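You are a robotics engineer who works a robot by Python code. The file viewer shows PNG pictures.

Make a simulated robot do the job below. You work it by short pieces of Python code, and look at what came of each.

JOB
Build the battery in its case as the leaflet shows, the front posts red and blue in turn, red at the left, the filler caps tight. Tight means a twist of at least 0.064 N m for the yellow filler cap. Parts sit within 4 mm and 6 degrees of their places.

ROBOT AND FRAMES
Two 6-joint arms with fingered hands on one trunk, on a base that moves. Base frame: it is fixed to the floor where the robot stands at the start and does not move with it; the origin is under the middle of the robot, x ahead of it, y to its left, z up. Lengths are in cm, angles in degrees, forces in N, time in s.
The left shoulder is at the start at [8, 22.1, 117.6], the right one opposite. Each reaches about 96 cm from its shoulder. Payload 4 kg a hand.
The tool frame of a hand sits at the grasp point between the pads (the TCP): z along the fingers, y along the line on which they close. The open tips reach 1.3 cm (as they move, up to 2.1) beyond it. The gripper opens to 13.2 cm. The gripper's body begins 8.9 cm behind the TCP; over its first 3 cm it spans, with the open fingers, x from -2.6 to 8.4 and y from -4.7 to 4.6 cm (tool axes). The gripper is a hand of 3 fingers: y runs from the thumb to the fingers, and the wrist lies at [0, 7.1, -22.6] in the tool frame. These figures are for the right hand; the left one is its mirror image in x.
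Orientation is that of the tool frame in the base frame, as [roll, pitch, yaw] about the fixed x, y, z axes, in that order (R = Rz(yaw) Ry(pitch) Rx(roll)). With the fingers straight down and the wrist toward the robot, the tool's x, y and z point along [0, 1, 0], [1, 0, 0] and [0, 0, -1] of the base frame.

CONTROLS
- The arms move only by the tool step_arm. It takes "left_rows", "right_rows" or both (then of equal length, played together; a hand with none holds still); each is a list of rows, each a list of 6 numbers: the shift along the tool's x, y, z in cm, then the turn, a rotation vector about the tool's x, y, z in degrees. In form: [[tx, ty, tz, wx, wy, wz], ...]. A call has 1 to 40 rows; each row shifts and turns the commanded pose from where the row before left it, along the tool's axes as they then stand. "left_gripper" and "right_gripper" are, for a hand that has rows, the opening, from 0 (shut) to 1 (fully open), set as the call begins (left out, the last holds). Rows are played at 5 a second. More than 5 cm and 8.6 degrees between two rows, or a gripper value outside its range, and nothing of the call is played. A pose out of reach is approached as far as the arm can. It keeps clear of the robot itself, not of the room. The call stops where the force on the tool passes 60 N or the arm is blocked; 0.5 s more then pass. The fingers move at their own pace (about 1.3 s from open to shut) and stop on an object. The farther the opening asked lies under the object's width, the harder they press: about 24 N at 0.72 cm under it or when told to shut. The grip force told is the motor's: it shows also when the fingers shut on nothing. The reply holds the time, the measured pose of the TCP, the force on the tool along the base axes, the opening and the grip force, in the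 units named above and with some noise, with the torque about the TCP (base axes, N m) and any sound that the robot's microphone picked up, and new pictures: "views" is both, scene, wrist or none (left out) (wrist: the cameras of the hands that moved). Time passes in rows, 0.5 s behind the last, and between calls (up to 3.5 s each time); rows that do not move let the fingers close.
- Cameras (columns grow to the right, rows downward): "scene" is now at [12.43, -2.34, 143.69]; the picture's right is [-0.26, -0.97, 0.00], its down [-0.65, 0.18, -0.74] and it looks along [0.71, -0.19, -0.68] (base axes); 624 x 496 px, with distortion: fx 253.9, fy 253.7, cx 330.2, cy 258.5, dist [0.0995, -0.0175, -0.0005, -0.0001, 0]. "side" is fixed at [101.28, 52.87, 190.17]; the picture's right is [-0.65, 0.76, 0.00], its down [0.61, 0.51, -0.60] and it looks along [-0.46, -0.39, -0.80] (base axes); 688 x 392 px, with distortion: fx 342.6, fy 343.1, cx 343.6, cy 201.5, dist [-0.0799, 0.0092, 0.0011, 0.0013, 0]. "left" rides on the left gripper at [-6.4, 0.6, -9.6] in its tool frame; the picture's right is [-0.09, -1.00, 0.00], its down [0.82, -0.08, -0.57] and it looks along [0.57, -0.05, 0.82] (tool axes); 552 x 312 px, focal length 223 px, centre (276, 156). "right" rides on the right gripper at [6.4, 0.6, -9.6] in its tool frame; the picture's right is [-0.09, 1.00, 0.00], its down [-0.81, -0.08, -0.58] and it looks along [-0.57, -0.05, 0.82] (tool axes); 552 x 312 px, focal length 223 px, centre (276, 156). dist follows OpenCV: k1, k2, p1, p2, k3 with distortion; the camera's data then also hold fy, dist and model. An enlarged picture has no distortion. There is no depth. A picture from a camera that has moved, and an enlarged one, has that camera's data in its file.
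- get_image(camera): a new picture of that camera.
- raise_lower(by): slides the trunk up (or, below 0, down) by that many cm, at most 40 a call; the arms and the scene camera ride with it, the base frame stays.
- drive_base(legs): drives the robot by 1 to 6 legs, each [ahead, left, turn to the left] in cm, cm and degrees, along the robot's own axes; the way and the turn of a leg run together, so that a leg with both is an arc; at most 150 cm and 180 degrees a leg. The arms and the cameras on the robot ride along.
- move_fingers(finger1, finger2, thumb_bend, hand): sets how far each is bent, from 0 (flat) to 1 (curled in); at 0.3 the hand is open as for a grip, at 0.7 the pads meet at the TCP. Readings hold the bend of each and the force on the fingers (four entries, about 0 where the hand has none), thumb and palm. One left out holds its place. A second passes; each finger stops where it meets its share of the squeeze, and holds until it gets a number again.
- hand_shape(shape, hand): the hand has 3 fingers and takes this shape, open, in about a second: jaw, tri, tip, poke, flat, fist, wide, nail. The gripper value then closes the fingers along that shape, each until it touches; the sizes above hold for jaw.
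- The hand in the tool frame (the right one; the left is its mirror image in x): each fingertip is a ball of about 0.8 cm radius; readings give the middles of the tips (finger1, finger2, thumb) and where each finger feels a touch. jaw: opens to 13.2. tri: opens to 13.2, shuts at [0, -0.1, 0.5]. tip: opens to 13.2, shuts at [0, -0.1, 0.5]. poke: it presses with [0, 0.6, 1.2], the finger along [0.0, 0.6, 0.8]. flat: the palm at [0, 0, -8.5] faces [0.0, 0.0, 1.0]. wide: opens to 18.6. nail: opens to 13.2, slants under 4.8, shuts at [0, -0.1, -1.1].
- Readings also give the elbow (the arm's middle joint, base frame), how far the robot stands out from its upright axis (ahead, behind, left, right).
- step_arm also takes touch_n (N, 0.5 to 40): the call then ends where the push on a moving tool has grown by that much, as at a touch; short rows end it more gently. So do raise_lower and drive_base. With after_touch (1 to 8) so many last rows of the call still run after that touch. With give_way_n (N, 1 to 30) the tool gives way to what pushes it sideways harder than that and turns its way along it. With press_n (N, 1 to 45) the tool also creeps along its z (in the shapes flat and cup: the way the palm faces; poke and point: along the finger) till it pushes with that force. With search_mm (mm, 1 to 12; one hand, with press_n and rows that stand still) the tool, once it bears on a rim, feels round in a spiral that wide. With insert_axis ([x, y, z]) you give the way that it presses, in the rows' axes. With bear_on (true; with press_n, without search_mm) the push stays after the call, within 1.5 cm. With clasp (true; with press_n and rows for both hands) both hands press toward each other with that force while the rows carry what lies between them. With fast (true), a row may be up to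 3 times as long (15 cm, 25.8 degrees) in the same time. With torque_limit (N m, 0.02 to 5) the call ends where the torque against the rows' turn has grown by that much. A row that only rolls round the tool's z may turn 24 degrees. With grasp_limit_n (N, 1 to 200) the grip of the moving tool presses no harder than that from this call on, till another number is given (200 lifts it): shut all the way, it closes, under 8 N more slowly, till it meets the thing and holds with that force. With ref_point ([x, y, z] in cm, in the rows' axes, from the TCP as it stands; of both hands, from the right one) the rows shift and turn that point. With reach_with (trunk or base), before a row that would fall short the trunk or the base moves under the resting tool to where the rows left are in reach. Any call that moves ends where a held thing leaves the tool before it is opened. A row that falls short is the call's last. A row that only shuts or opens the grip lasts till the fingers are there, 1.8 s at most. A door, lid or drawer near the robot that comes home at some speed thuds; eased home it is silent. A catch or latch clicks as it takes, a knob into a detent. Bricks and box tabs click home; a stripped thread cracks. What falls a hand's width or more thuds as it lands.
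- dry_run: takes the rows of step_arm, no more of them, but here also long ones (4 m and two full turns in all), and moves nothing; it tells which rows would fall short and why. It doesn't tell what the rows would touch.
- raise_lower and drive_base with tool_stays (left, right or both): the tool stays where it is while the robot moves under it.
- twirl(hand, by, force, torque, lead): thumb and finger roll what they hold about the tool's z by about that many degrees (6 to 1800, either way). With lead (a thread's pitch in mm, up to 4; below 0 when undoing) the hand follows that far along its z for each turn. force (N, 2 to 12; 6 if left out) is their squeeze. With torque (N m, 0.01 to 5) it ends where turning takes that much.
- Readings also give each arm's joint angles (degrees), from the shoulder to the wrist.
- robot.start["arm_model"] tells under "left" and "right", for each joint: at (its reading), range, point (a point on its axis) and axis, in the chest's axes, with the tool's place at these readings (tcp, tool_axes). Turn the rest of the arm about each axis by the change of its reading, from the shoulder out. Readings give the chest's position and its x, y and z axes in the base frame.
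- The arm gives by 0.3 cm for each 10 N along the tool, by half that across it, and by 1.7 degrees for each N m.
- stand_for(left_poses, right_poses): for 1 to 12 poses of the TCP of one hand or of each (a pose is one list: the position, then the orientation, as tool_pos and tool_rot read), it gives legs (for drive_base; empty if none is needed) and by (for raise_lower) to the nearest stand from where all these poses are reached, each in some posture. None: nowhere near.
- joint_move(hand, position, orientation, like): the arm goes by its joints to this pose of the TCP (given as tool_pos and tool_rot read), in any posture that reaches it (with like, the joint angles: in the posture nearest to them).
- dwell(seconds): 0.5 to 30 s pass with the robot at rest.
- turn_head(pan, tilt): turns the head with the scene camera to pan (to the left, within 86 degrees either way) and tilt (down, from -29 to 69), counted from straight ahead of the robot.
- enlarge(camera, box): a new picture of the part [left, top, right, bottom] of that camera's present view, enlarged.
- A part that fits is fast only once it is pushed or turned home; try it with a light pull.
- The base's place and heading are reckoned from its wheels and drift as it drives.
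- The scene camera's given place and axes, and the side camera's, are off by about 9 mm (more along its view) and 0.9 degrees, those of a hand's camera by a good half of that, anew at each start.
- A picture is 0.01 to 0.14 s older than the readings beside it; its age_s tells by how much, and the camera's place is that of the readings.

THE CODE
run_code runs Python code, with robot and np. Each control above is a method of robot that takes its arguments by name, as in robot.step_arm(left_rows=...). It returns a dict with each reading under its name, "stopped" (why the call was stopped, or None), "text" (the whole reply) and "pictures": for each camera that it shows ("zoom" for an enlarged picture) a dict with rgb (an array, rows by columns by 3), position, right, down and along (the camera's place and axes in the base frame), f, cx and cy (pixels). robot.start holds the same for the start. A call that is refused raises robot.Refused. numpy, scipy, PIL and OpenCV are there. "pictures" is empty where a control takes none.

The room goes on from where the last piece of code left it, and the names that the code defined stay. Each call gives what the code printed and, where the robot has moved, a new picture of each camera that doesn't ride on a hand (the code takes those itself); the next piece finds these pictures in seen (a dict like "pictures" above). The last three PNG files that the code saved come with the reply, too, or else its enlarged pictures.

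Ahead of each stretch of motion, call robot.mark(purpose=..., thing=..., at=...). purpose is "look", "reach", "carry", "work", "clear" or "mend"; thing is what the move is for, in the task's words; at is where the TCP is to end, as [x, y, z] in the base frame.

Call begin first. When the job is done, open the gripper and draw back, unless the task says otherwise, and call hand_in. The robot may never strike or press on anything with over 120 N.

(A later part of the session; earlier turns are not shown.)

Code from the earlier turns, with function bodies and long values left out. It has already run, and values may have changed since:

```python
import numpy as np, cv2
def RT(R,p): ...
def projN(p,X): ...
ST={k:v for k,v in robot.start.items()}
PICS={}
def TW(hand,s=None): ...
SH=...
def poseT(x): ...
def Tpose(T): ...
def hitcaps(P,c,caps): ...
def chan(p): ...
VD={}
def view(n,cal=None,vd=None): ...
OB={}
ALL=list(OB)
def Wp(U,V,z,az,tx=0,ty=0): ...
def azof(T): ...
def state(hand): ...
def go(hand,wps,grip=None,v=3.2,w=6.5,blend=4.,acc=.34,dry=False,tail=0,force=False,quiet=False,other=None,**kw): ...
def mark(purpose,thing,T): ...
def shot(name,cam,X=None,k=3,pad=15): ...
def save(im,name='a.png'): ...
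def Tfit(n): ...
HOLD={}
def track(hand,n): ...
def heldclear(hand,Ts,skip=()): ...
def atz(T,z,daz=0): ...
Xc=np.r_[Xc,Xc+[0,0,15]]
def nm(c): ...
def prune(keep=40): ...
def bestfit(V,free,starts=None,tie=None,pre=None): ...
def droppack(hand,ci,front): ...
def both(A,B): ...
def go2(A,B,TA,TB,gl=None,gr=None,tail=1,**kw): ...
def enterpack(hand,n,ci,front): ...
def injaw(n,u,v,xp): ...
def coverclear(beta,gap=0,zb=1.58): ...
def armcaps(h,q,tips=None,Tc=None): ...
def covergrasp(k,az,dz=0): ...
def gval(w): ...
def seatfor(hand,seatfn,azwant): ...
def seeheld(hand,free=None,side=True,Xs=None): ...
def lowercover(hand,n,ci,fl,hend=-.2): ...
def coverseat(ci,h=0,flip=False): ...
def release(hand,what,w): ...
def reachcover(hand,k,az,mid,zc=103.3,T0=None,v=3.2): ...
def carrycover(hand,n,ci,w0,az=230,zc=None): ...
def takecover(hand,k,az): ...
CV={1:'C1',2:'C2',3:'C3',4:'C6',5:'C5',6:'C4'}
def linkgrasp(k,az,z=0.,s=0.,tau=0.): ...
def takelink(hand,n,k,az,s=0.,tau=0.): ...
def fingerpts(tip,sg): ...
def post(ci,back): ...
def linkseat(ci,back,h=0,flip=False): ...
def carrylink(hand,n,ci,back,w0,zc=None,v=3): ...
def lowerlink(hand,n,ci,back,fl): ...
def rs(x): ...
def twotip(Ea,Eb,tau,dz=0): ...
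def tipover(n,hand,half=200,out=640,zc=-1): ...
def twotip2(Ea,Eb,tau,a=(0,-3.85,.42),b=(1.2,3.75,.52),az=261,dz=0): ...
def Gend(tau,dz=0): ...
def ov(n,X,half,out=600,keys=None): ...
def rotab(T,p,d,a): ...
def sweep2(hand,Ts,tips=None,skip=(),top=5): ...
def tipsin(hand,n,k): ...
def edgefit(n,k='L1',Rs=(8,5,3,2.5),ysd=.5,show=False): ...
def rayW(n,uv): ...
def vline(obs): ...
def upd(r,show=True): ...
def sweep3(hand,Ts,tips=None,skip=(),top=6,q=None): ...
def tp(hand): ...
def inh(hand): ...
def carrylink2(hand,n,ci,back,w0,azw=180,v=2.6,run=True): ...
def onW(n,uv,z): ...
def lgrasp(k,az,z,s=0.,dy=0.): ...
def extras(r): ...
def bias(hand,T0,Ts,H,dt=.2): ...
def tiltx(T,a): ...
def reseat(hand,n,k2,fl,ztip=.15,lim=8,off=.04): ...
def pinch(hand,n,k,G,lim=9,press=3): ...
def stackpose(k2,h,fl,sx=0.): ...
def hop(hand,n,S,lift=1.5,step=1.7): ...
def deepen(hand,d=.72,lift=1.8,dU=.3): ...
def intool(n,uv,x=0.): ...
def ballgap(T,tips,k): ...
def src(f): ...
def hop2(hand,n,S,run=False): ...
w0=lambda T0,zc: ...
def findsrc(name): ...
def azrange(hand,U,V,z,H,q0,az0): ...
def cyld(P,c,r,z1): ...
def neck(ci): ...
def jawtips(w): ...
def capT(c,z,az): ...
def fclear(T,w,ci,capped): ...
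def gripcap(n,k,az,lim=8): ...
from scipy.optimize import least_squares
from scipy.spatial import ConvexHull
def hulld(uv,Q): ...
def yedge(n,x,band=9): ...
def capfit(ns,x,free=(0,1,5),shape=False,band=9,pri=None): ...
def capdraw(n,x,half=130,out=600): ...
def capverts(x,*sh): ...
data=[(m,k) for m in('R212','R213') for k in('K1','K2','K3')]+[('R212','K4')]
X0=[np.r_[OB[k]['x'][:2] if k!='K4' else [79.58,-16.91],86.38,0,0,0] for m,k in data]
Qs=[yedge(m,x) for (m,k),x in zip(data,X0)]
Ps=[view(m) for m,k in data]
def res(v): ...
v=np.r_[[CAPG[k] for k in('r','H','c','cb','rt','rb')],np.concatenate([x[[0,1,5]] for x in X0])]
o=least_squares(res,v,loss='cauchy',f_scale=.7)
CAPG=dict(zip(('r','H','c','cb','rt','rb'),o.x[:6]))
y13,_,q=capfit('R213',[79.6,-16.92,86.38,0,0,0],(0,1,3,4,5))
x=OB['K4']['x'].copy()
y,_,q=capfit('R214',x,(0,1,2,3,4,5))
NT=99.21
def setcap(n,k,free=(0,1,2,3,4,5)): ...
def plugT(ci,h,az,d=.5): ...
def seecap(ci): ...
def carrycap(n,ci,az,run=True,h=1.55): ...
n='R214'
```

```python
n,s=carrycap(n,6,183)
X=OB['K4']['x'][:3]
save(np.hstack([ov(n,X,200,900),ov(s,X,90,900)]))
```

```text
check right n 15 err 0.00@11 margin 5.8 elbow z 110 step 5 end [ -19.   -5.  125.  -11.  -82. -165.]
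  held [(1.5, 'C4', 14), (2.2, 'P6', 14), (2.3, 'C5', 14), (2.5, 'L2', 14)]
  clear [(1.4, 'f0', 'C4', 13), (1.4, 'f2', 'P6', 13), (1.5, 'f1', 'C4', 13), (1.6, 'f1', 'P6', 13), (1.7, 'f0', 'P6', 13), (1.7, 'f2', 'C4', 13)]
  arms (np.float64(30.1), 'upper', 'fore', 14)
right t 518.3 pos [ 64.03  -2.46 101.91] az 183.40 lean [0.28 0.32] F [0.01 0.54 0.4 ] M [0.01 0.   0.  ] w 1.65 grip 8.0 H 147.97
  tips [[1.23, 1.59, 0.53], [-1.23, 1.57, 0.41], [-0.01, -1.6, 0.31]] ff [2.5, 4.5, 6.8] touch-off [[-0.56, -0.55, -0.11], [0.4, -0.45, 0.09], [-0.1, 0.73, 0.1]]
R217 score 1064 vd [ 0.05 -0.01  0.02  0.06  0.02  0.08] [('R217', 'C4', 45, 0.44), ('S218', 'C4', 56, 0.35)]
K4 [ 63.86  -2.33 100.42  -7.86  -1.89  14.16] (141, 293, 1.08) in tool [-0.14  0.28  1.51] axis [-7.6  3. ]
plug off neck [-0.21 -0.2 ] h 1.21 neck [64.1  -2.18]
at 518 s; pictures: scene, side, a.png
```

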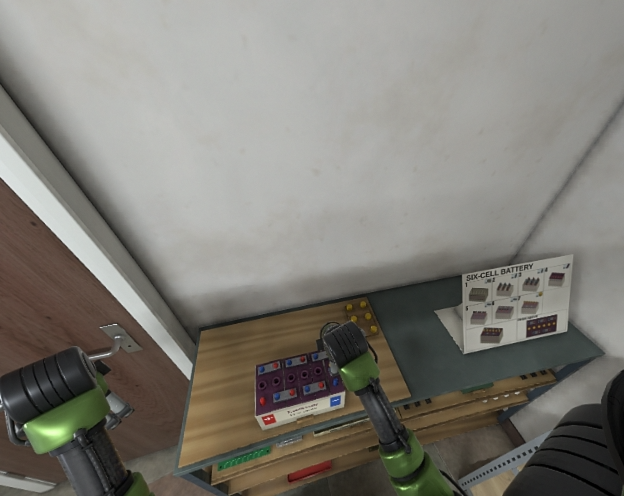

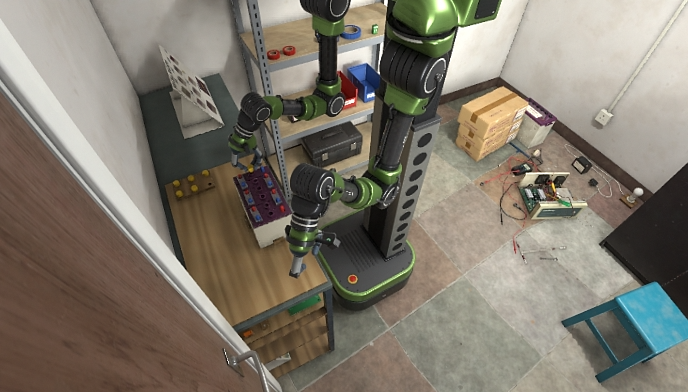

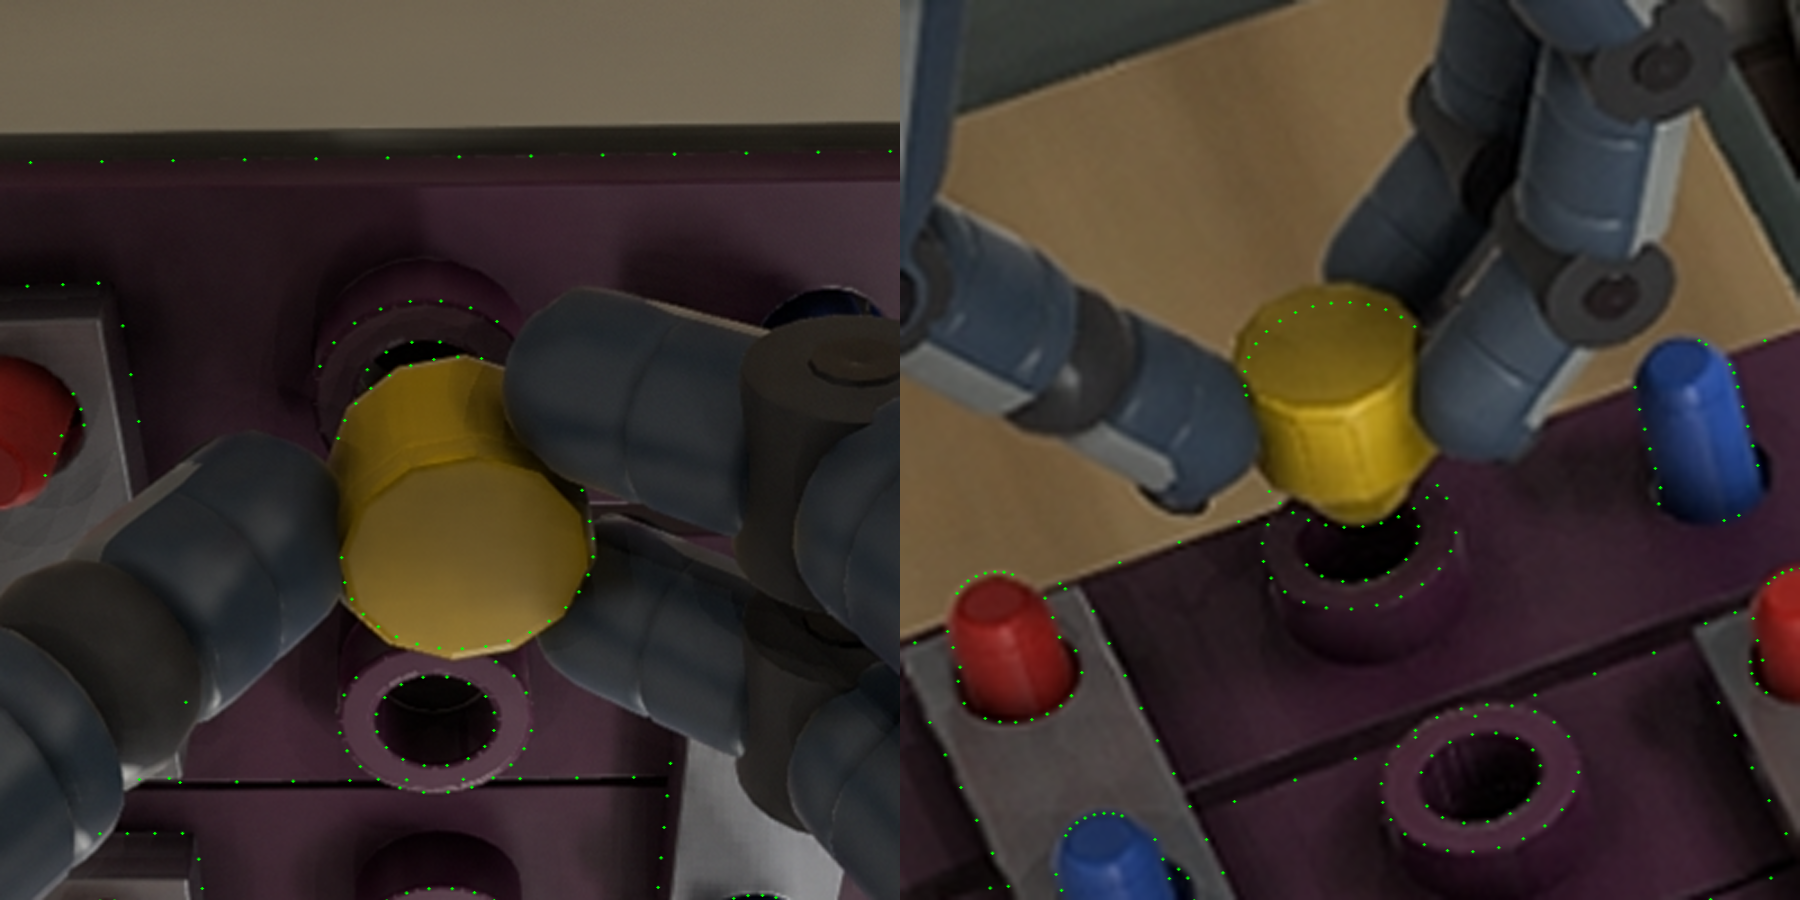

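```python
def yedge(n,x,band=9):
    p=view(n); V=capverts(x); uv=projN(p,V); hv=ConvexHull(uv).vertices; Q=[];N=[];W3=[]
    for i,j in zip(hv,np.roll(hv,-1)):
        d=uv[j]-uv[i]; L=np.linalg.norm(d); m=max(1,int(L/1.2)); t=(np.arange(m)+.5)[:,None]/m
        nr=np.array([d[1],-d[0]])/L; nr*=np.sign(nr@(uv[i]-uv.mean(0))); Q.append(uv[i]+d*t); N.append(np.tile(nr,(m,1))); W3.append(V[i]+(V[j]-V[i])*t)
    Q=np.concatenate(Q);N=np.concatenate(N);W3=np.concatenate(W3); st=PICS[n]['st']; T=Tfit(n) if p['cam']=='right' else TW('right',st); cs=[]
    for i,t in enumerate(st['right_fingertips']):
        P,R=fingerpts(t,-1 if i==2 else 1); P=P@T[:3,:3].T+T[:3,3]; cs+=[(a,a,r+.03) for a,r in zip(P,R)]
    ok=~hitcaps(W3,p['position'],cs); Q=Q[ok];N=N[ok]
    S=(chan(PICS[n])@np.array([.3,.7,-1],np.float32)); d=np.arange(-band-2,band+2.01,.5); G=Q[:,None]+d[None,:,None]*N[:,None]
    pr=cv2.remap(S,G[...,0].astype(np.float32),G[...,1].astype(np.float32),cv2.INTER_LINEAR); g=np.maximum(-np.gradient(pr,.5,axis=1),0); g[:,:3]=0; g[:,-3:]=0
    j=g.argmax(1); w=g**3*(np.abs(d[None]-d[j][:,None])<=2); off=(w*d).sum(1)/(w.sum(1)+1e-15); k=g.max(1)>.012
    return (Q+off[:,None]*N)[k]
_capfit=capfit
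def capfit2(ns,x,free,pri=None,band=12):
    y,_,q=_capfit(ns,x,free,band=band,pri=pri); y,_,q=_capfit(ns,y,free,band=4,pri=pri); return y,_,q
def setcap(n,k,s=None,free=(0,1,2,3,4,5)):
    "fit the held cap; HOLD keeps its pose in the tool"
    track('right',n); x=OB[k]['x'].copy(); x[5]=0; x[3:5]=0
    y,_,q=capfit2([n]+([s] if s else []),x,free,pri=lambda y:np.r_[(y[2]-x[2])/.1,y[3:5]/2.]); OB[k]['x']=y
    G=np.linalg.inv(Tfit(n))@poseT(y); HOLD['right']=(k,G); print(k,y.round(2),q,'in tool',G[:3,3].round(2),'axis',np.degrees(G[:2,2]).round(1)); return y
G0=np.linalg.inv(Tfit('R213'))@poseT(y13)
for m,ss in(('R213',None),('R214',None),(n,None),(n,s)):
    HOLD['right']=('K4',G0.copy()); y=setcap(m,'K4',ss)
p=poseT(y)@np.r_[0,0,-.5,1]; print('plug off neck',(p[:2]-neck(6)).round(2),'h %.2f'%(y[2]-NT))
save(np.hstack([capdraw(n,y,130,800),capdraw(s,y,60,800)]))
```

```text
K4 [ 79.64 -16.89  86.33  -1.76   0.07  27.55] (214, 273, 0.29) in tool [-0.07  0.29  1.26] axis [-1.2  1.4]
K4 [ 79.7  -16.75  90.47  -0.97  -2.96  -2.84] (221, 259, 0.2) in tool [-0.08  0.28  1.23] axis [0.  3.3]
K4 [ 63.88  -2.42 100.78   0.72  -3.23  -6.96] (180, 273, 0.52) in tool [-0.04  0.26  1.14] axis [-0.1  3. ]
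K4 [ 63.89  -2.38 100.69  -1.56  -3.94  -7.08] (227, 347, 0.69) in tool [-0.08  0.25  1.23] axis [-2.5  3.3]
plug off neck [-0.17 -0.21] h 1.48
at 518 s; pictures: a.png
```

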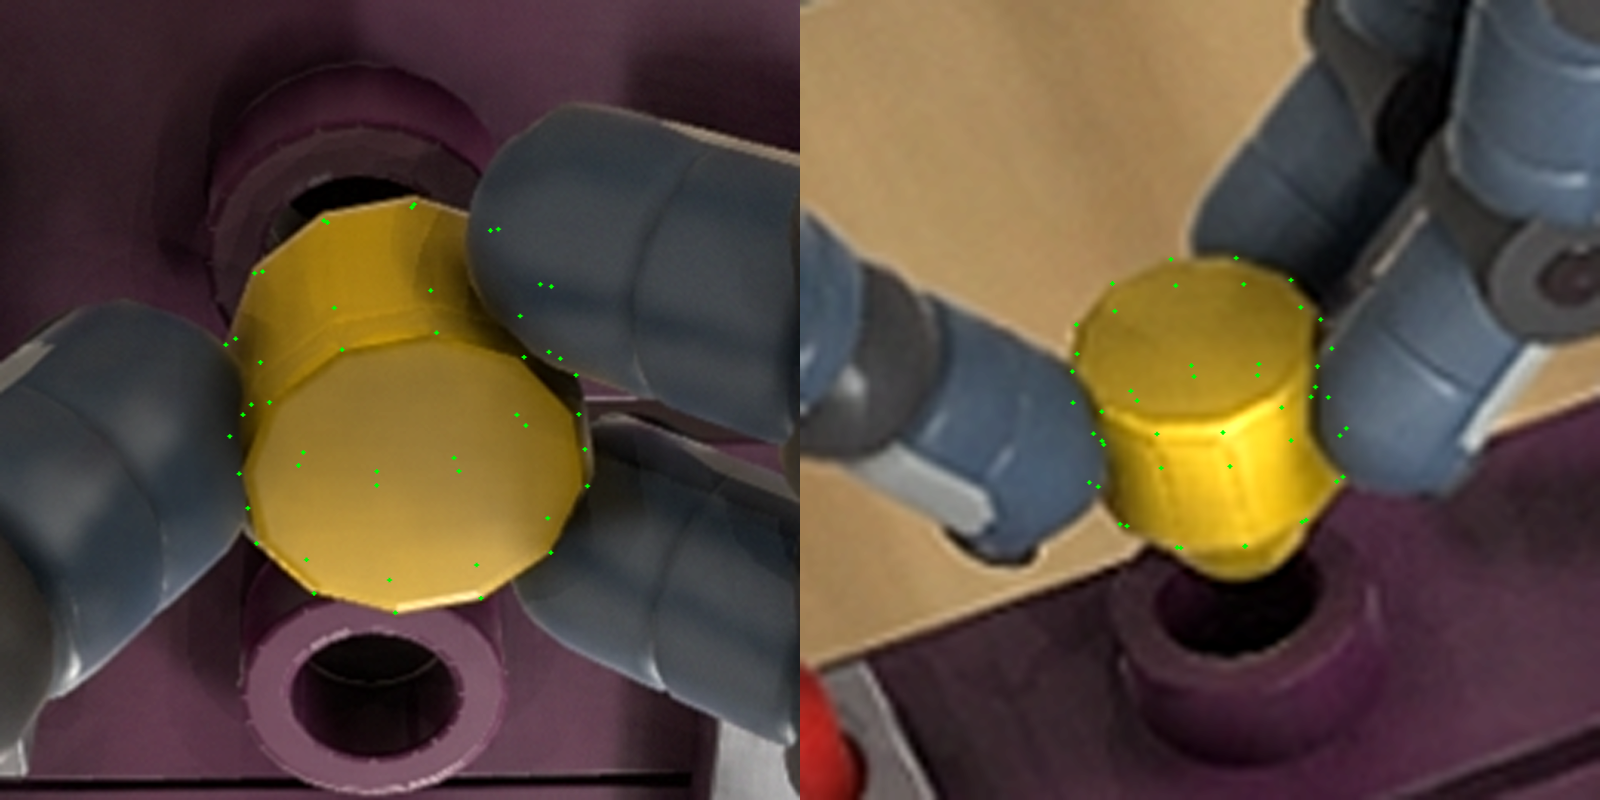

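```python
def seecap(ci,side=True):
    k=HOLD['right'][0]; n=nm('R'); shot(n,'right'); s=nm('S'); shot(s,'side',Xc,6,4); VD[n]=np.zeros(6); track('right',n)
    rest=[a for a in ALL if a!=k]; bestfit({n:rest,s:rest},{CV[ci]:[0,1,5]}); y=setcap(n,k,s); p=poseT(y)@np.r_[0,0,-.5,1]
    print('plug off neck',(p[:2]-neck(ci)).round(2),'h %.2f'%(y[2]-NT),'neck',neck(ci).round(2)); prune(); return n,s
def lowercap(n,ci,az):
    h=OB[HOLD['right'][0]]['x'][2]-NT; mark('carry','filler cap',plugT(ci,0,az))
    go('right',[plugT(ci,min(h-.05,1.25),az),plugT(ci,-.4,az)],T0=Tfit(n),v=.3,w=1.5,blend=.05,touch_n=3,quiet=True,tail=1); tp('right'); return seecap(ci)
def show2(n,s,k): save(np.hstack([capdraw(n,OB[k]['x'],170,800),capdraw(s,OB[k]['x'],70,800)]))
n,s=lowercap(n,6,183); show2(n,s,'K4')
```

```text
STOPPED: stopped in row 8 (right hand): the force on the tool changed by as much as was asked; the commanded pose now lies on the row's line, as far along as the tool got
right t 520.4 pos [ 64.37  -2.38 100.8 ] az 182.80 lean [ 0.1  -0.09] F [-0.91 -0.14 -0.7 ] M [0.01 0.05 0.  ] w 1.7 grip 8.3 H 147.96
  tips [[1.28, 1.44, 0.42], [-1.25, 1.53, 0.44], [-0.01, -1.6, 0.31]] ff [2.5, 5.1, 7.2] touch-off [[-0.59, -0.47, 0.0], [0.36, -0.46, 0.07], [-0.09, 0.68, -0.04]]
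R219 score 1042 vd [-0.11  0.06  0.08  0.08 -0.07  0.  ] [('R219', 'C4', 29, 0.27), ('S220', 'C4', 40, 0.37)]
K4 [ 64.14  -2.18  99.6   -0.4   -3.22 -10.74] (225, 338, 0.6) in tool [-0.13  0.22  1.2 ] axis [-0.9  3.1]
plug off neck [0.09 0.01] h 0.39 neck [64.08 -2.2 ]
at 520 s; pictures: scene, side, a.png
```

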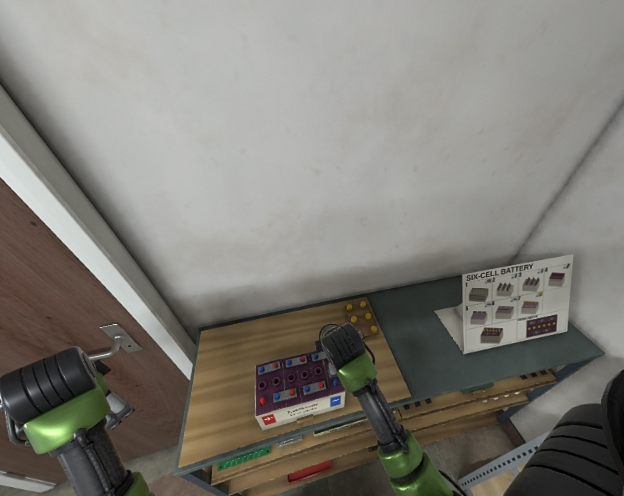

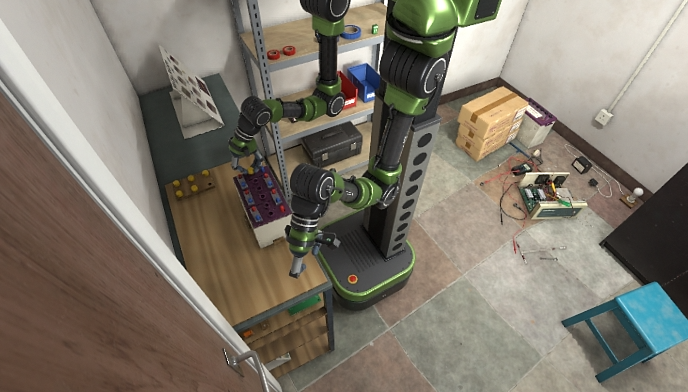

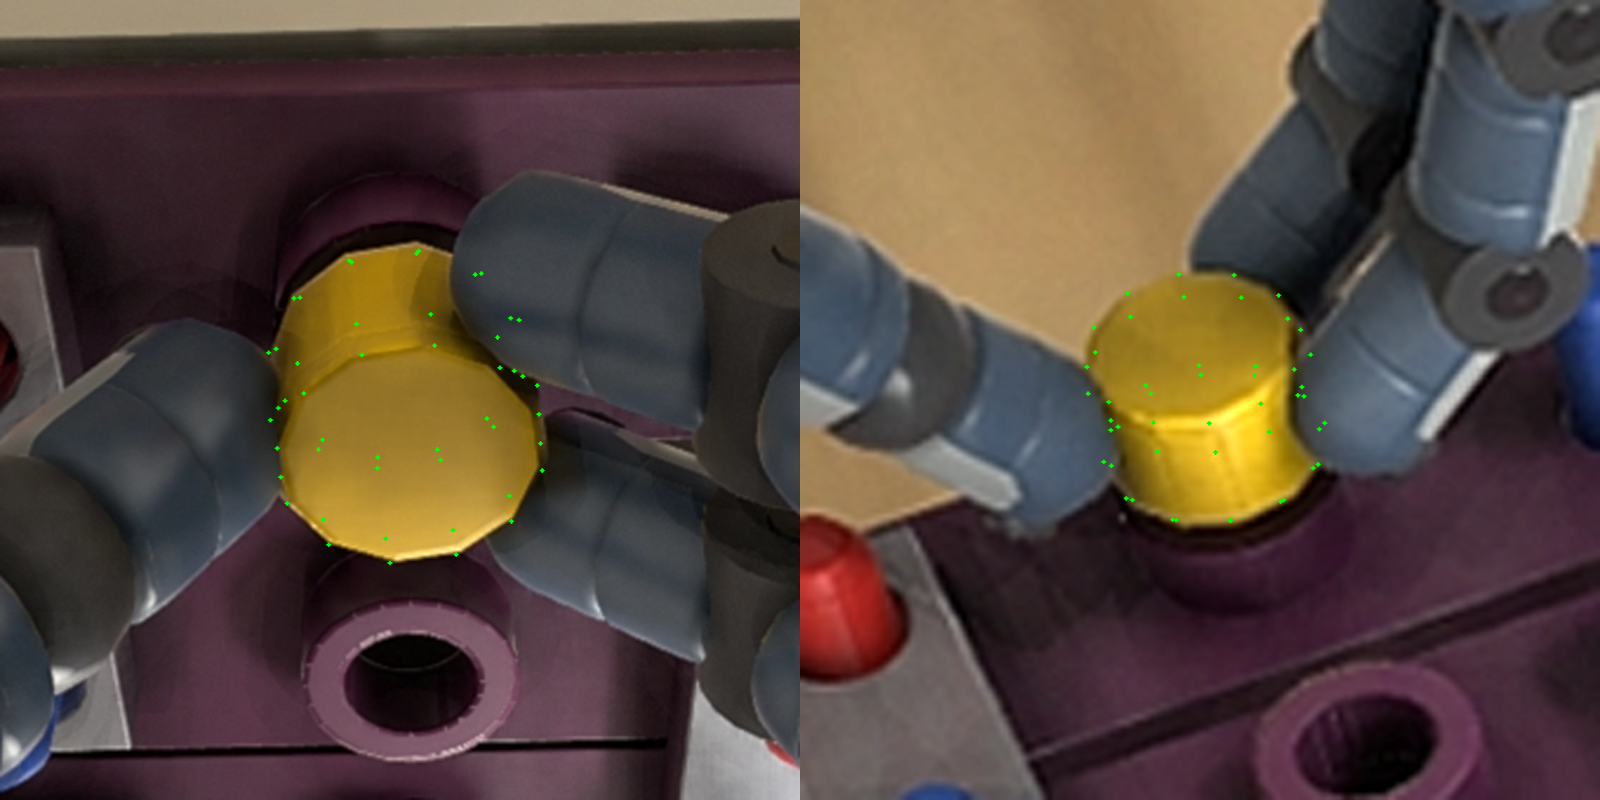

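```python
def axis_in_tool(n,ci):
    return (np.linalg.inv(Tfit(n))@np.r_[neck(ci),NT+1.,1])[:3]
print(axis_in_tool(n,6))
def stroke(deg,ref,lim=10,tq=.09,press=3,per=16,pre=0,grip=None):
    m=int(np.ceil(deg/per)); rows=[[0.]*6]*pre+[[0,0,0,0,0,deg/m]]*m; a0=azof(TW('right')); kw={}
    if press: kw['press_n']=press
    if grip is not None: kw['right_gripper']=grip
    r=upd(robot.step_arm(right_rows=rows,ref_point=[float(ref[0]),float(ref[1]),0.],torque_limit=tq,grasp_limit_n=lim,**kw)); extras(r); state('right'); tp('right')
    print('  turned %.1f'%(a0-azof(TW('right'))),[l for l in r['text'].split('\n') if l.startswith(('sound','heard'))]); return r
mark('work','filler cap',capT(neck(6),100.7,121))
r=stroke(62,(-.06,.22))
n,s=seecap(6); show2(n,s,'K4')
```

```text
[-0.11  0.28  0.59]
right t 521.9 pos [ 64.23  -2.41 100.82] az 120.70 lean [ 0.05 -0.09] F [0.5  1.48 1.1 ] M [ 0.01 -0.02 -0.01] w 1.68 grip 10.8 H 147.97
  tips [[1.28, 1.44, 0.42], [-1.25, 1.53, 0.44], [-0.01, -1.6, 0.31]] ff [3.7, 6.4, 8.6] touch-off [[-0.64, -0.45, -0.07], [0.39, -0.45, 0.12], [-0.09, 0.74, -0.01]]
  turned 62.1 []
R221 score 992 vd [-0.22  0.07  0.06 -0.02 -0.01 -0.01] [('R221', 'C4', 33, 0.35), ('S222', 'C4', 28, 0.21)]
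K4 [64.14 -2.22 99.58 -4.35 -0.12 18.14] (248, 321, 0.52) in tool [-0.11  0.22  1.17] axis [-0.8  4.2]
plug off neck [ 0.05 -0.11] h 0.37 neck [64.1  -2.15]
at 522 s; pictures: scene, side, a.png
```

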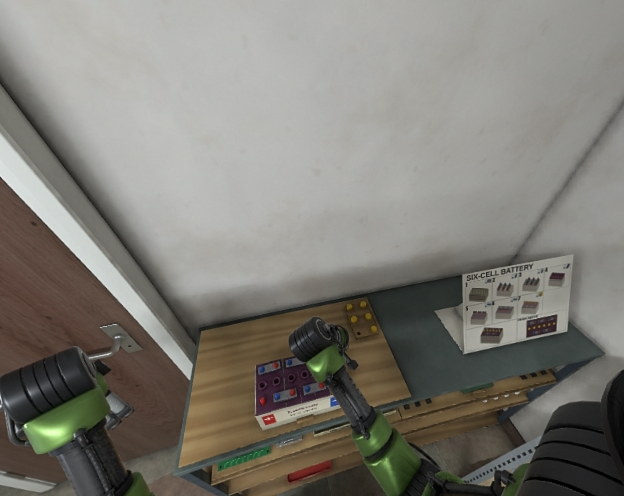

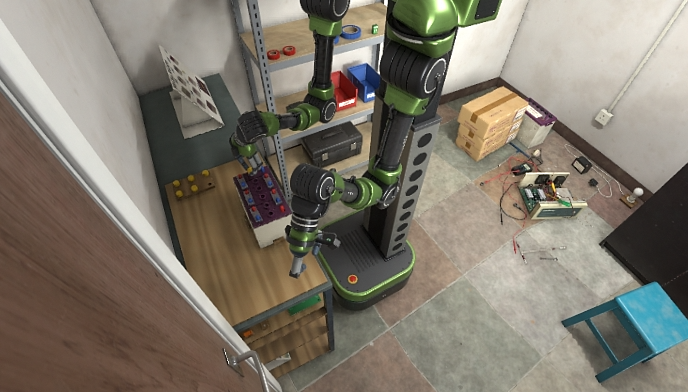

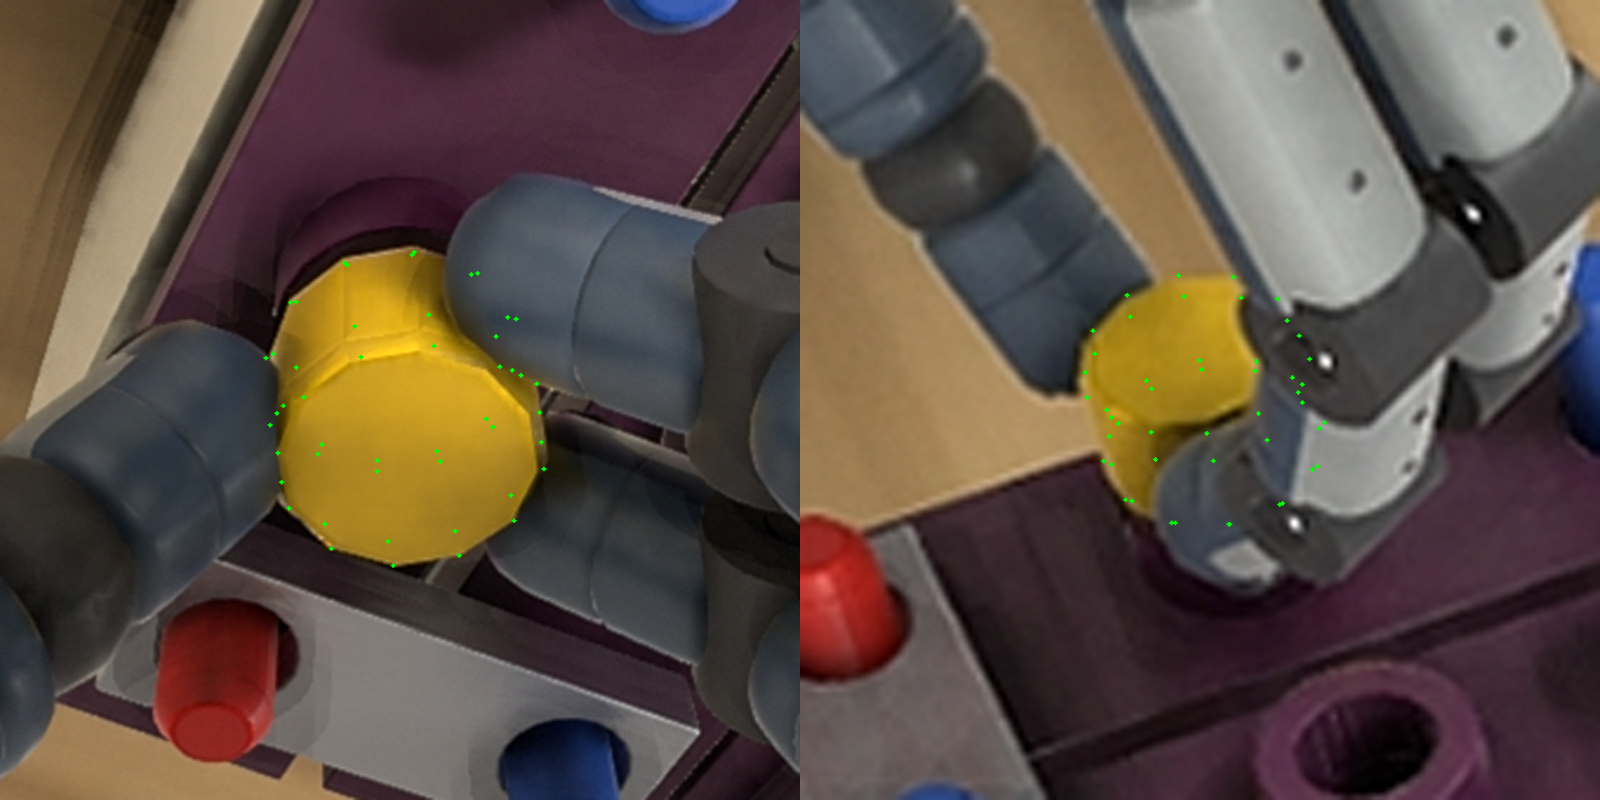

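```python
def back(deg,ref,w=2.5,dz=0.):
    m=int(np.ceil(deg/22)); rows=[[0,0,-dz,0,0,0]]+[[0,0,0,0,0,-deg/m]]*m
    r=upd(robot.step_arm(right_rows=rows,ref_point=[float(ref[0]),float(ref[1]),0.],right_gripper=gval(w))); extras(r); state('right'); tp('right'); return r
def seefree(ci,k,h=None):
    n=nm('R'); shot(n,'right'); s=nm('S'); shot(s,'side',Xc,6,4); rest=[a for a in ALL if a!=k]; bestfit({n:rest,s:rest},{CV[ci]:[0,1,5]})
    x=np.r_[neck(ci),OB[k]['x'][2] if h is None else NT+h,0,0,0]
    y,_,q=capfit2([n,s],x,(0,1,2,3,4,5),pri=lambda y:y[3:5]/2.); y0,_,q0=capfit2([n,s],x,(0,1,2,5)); OB[k]['x']=y0
    print(k,'free tilt',y.round(2),q,'| level',y0.round(2),q0,'h %.2f'%(y0[2]-NT),'off neck',(y0[:2]-neck(ci)).round(2),'in tool',(np.linalg.inv(Tfit(n))@np.r_[y0[:3],1])[:3].round(2)); prune(); return n,s
mark('work','filler cap',capT(neck(6),100.8,184))
back(63,(-.08,.22))
n,s=seefree(6,'K4'); show2(n,s,'K4')
```

```text
right t 523.9 pos [ 64.49  -2.28 100.67] az 183.60 lean [ 0.22 -0.29] F [ 0.54 -0.01  0.7 ] M [-0.   -0.02  0.01] w 2.57 grip 0.1 H 147.97
  tips [[1.21, 1.99, 0.54], [-1.2, 1.98, 0.51], [-0.01, -2.1, 0.41]] ff [0.1, 0.0, 0.0] touch-off [None, None, None]
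R223 score 1040 vd [ 0.08 -0.14  0.07  0.09  0.04  0.04] [('R223', 'C4', 34, 0.33), ('S224', 'C4', 47, 0.67)]
K4 free tilt [64.13 -2.22 99.56 -3.23 -0.83 -8.45] (310, 427, 0.41) | level [64.12 -2.19 99.57  0.    0.   21.67] (289, 423, 0.48) h 0.36 off neck [ 0.01 -0.  ] in tool [-0.11  0.29  1.07]
at 524 s; pictures: scene, side, a.png
```

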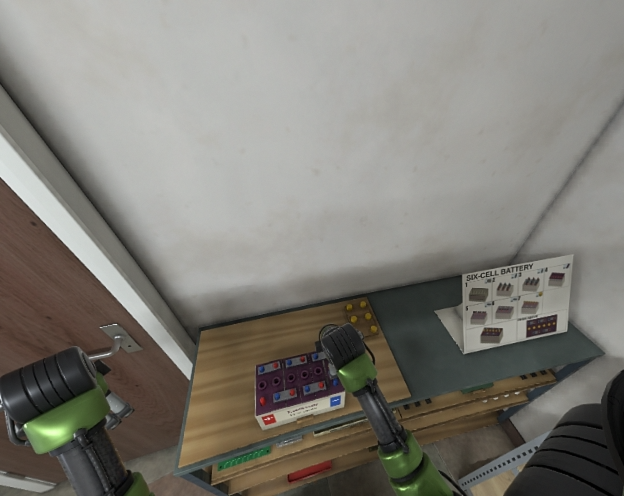

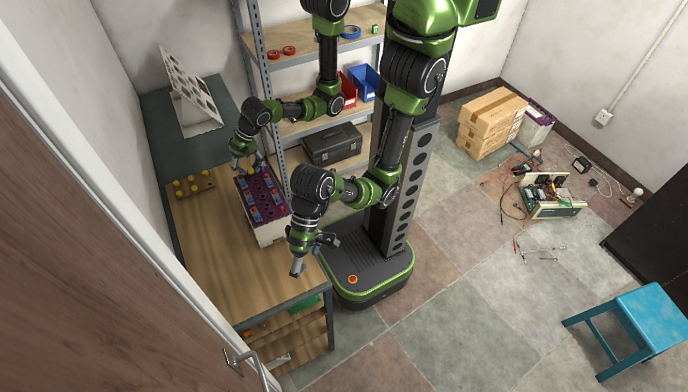

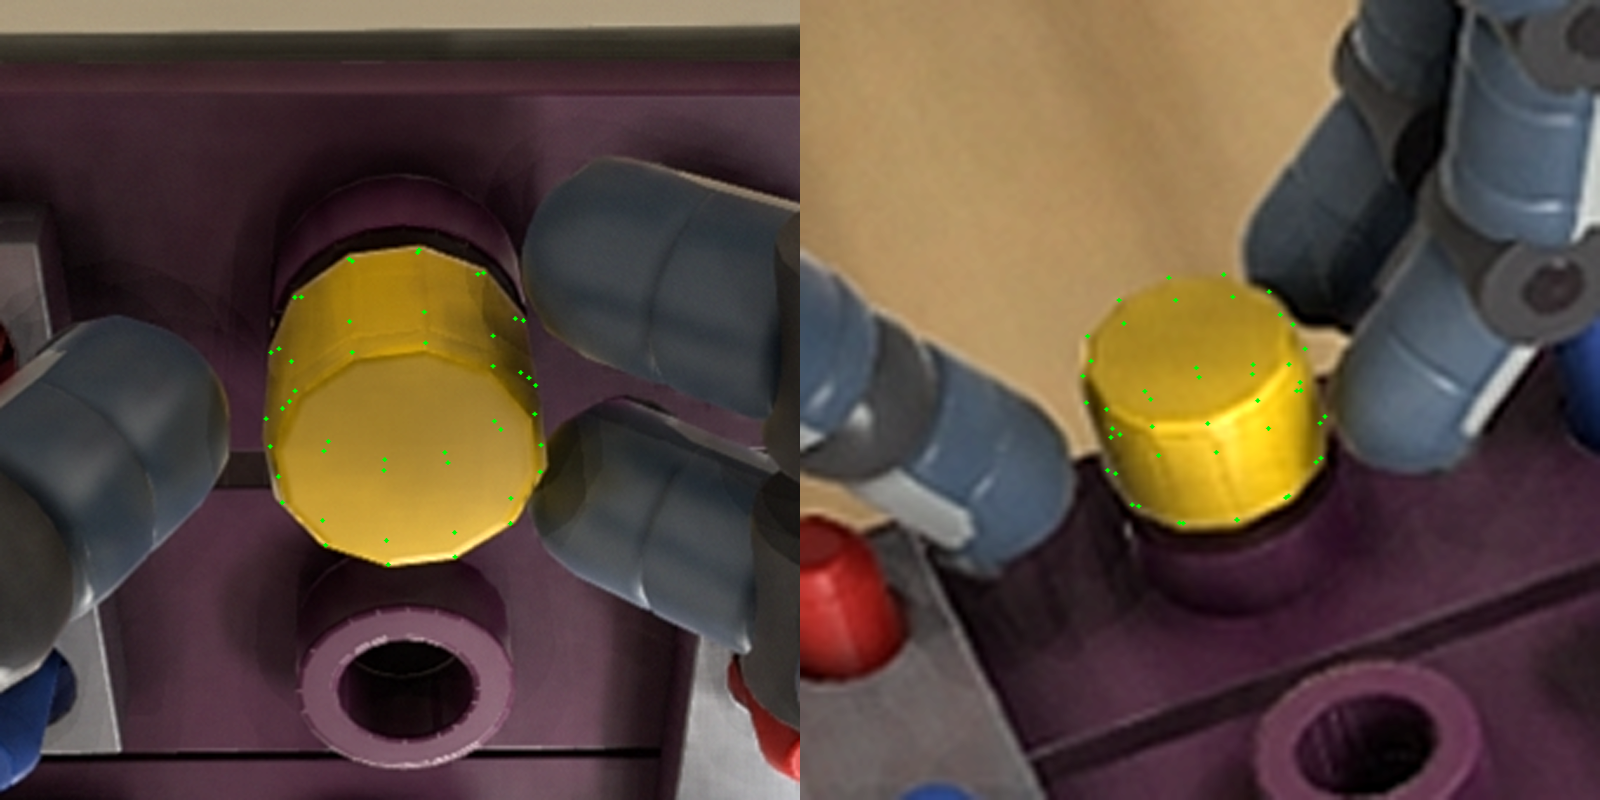

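```python
mark('work','filler cap',capT(neck(6),100.7,121))
r=stroke(63,(-.08,.25),pre=1,grip=0.)
if not r['stopped']:
    mark('work','filler cap',capT(neck(6),100.7,184))
    back(63,(-.08,.25)); n,s=seefree(6,'K4'); show2(n,s,'K4')
```

```text
right t 526.8 pos [ 64.18  -2.4  100.41] az 120.70 lean [ 0.14 -0.03] F [0.36 0.46 2.3 ] M [0.04 0.03 0.04] w 1.65 grip 10.0 H 148.02
  tips [[1.2, 1.41, 0.57], [-1.23, 1.56, 0.56], [-0.05, -1.55, 0.3]] ff [4.5, 6.0, 9.7] touch-off [[-0.39, -0.45, -0.11], [0.47, -0.41, -0.07], [-0.08, 0.62, -0.02]]
  turned 62.9 []
right t 528.8 pos [ 64.71  -2.32 100.4 ] az 183.80 lean [-0.09 -0.11] F [-0.44  0.58  0.8 ] M [-0.02 -0.03  0.03] w 2.51 grip 0.0 H 148.02
  tips [[1.32, 1.99, 0.57], [-1.14, 2.03, 0.47], [-0.04, -1.99, 0.44]] ff [0.0, 0.1, 0.0] touch-off [None, None, None]
R225 score 1037 vd [ 0.03  0.11 -0.02  0.12  0.05  0.05] [('R225', 'C4', 32, 0.32), ('S226', 'C4', 48, 0.68)]
K4 free tilt [64.13 -2.19 99.52 -1.59  0.18 21.51] (297, 429, 0.42) | level [64.12 -2.17 99.52  0.    0.   21.52] (294, 424, 0.43) h 0.31 off neck [0.01 0.  ] in tool [-0.21  0.4   0.84]
at 529 s; pictures: scene, side, a.png
```

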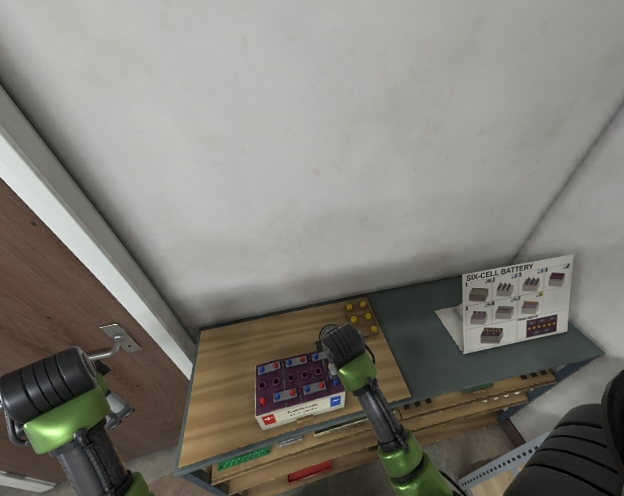

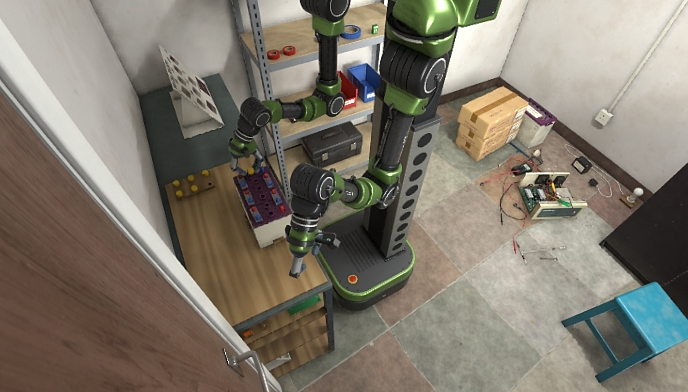

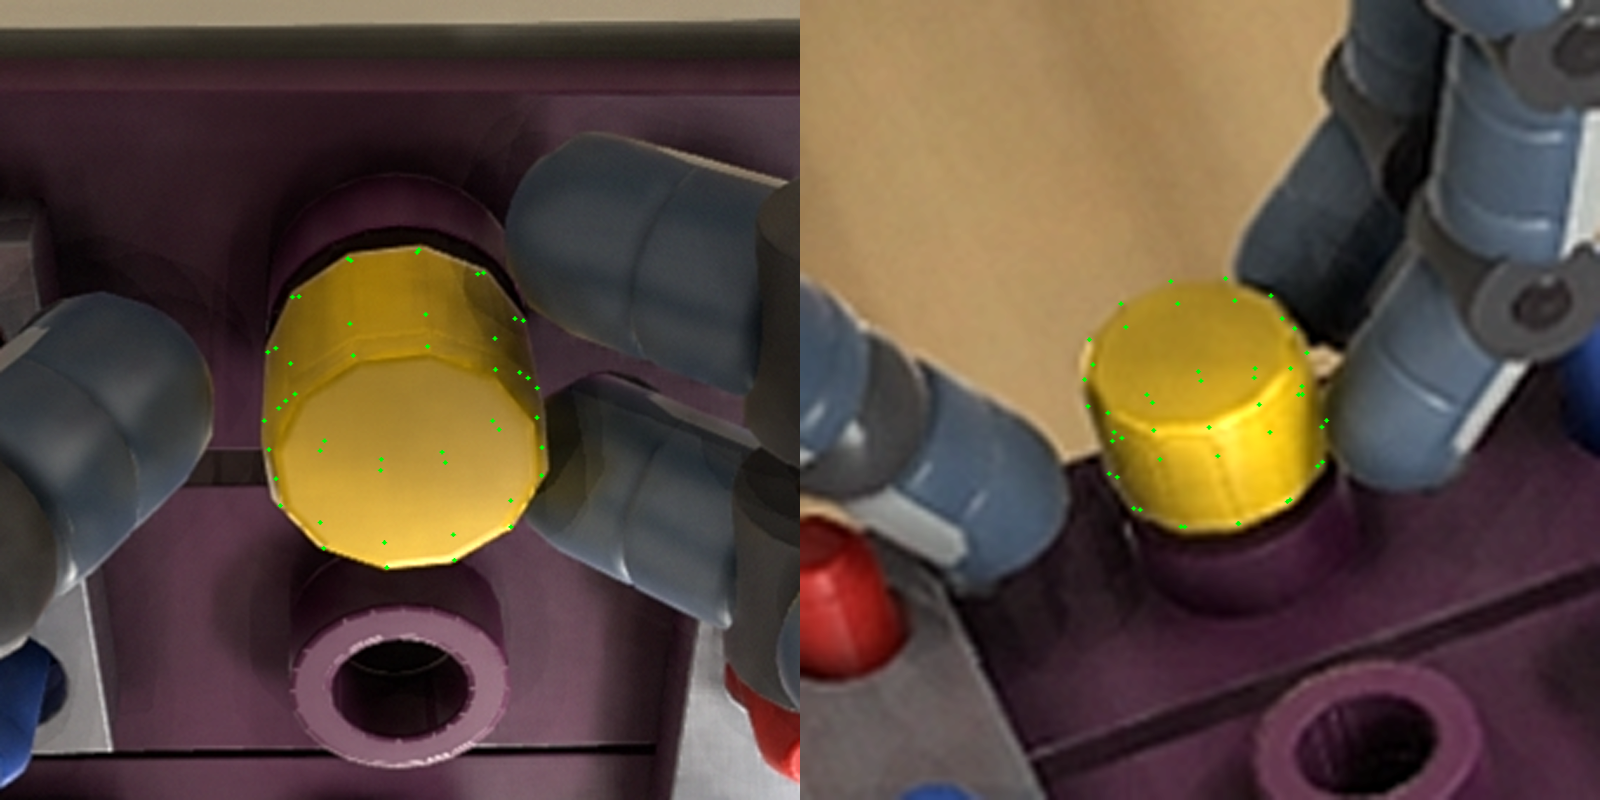

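```python
REF=np.array([-.05,.25])
def stroke(deg,ref=REF,lim=10,tq=.09,press=0,per=16,grip=None,corr=None):
    m=int(np.ceil(deg/per)); rows=([] if corr is None else [[float(a) for a in corr]+[0.]*3])+([[0.]*6] if grip is not None else [])+[[0,0,0,0,0,deg/m]]*m; a0=azof(TW('right')); kw={}; t0=ST['t']
    if press: kw['press_n']=press
    if grip is not None: kw['right_gripper']=grip
    r=upd(robot.step_arm(right_rows=rows,ref_point=[float(ref[0]),float(ref[1]),0.],torque_limit=tq,grasp_limit_n=lim,**kw)); extras(r); state('right'); tp('right')
    print('  turned %.1f in %.1f s'%(a0-azof(TW('right')),ST['t']-t0)); return r
def corrfor(n,k,zt=1.12,th=.1):
    p=(np.linalg.inv(Tfit(n))@np.r_[OB[k]['x'][:3],1])[:3]; h=OB[k]['x'][2]-NT; e=p-np.r_[REF,zt]
    e[2]=e[2] if abs(e[2])>.15 else 0; e[:2]=e[:2] if np.linalg.norm(e[:2])>th else 0
    return e if e.any() else None
def cycle(ci,k,n,hi,lo,**kw):
    c=corrfor(n,k); print('corr',c); mark('work','filler cap',capT(neck(ci),100.7,lo))
    r=stroke(azof(TW('right'))%360-lo,grip=0.,corr=c,**kw)
    if r['stopped']: return None,r
    mark('work','filler cap',capT(neck(ci),100.7,hi)); back(hi-azof(TW('right'))%360,REF); n,s=seefree(ci,k); show2(n,s,k); return n,r
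n,r=cycle(6,'K4',n,185,118)
```

```text
corr [-0.16  0.15 -0.28]
right t 530.8 pos [ 64.13  -2.33 100.5 ] az 117.80 lean [-0.05  0.09] F [ 0.36 -0.93  0.  ] M [ 0.03  0.01 -0.02] w 1.59 grip 9.4 H 148.04
  tips [[1.22, 1.33, 0.38], [-1.23, 1.46, 0.41], [0.1, -1.55, 0.39]] ff [2.8, 4.6, 6.8] touch-off [[-0.5, -0.35, 0.02], [0.48, -0.43, 0.04], [-0.21, 0.52, -0.06]]
  turned 66.0 in 2.0 s
right t 533.1 pos [ 64.39  -2.19 100.52] az 185.10 lean [-0.12  0.19] F [-1.31  0.35  0.2 ] M [0.01 0.   0.02] w 2.42 grip 0.0 H 148.01
  tips [[1.23, 2.0, 0.56], [-1.24, 2.0, 0.49], [0.06, -2.09, 0.33]] ff [0.0, 0.1, 0.0] touch-off [None, None, None]
R227 score 1048 vd [ 0.13 -0.01 -0.05  0.09  0.09  0.08] [('R227', 'C4', 34, 0.31), ('S228', 'C4', 51, 0.36)]
K4 free tilt [64.11 -2.16 99.49 -2.7   0.52 33.16] (302, 437, 0.46) | level [64.09 -2.15 99.52  0.    0.    1.96] (296, 431, 0.59) h 0.31 off neck [ 0.01 -0.01] in tool [-0.01  0.26  1.11]
at 533 s; pictures: scene, side, a.png
```

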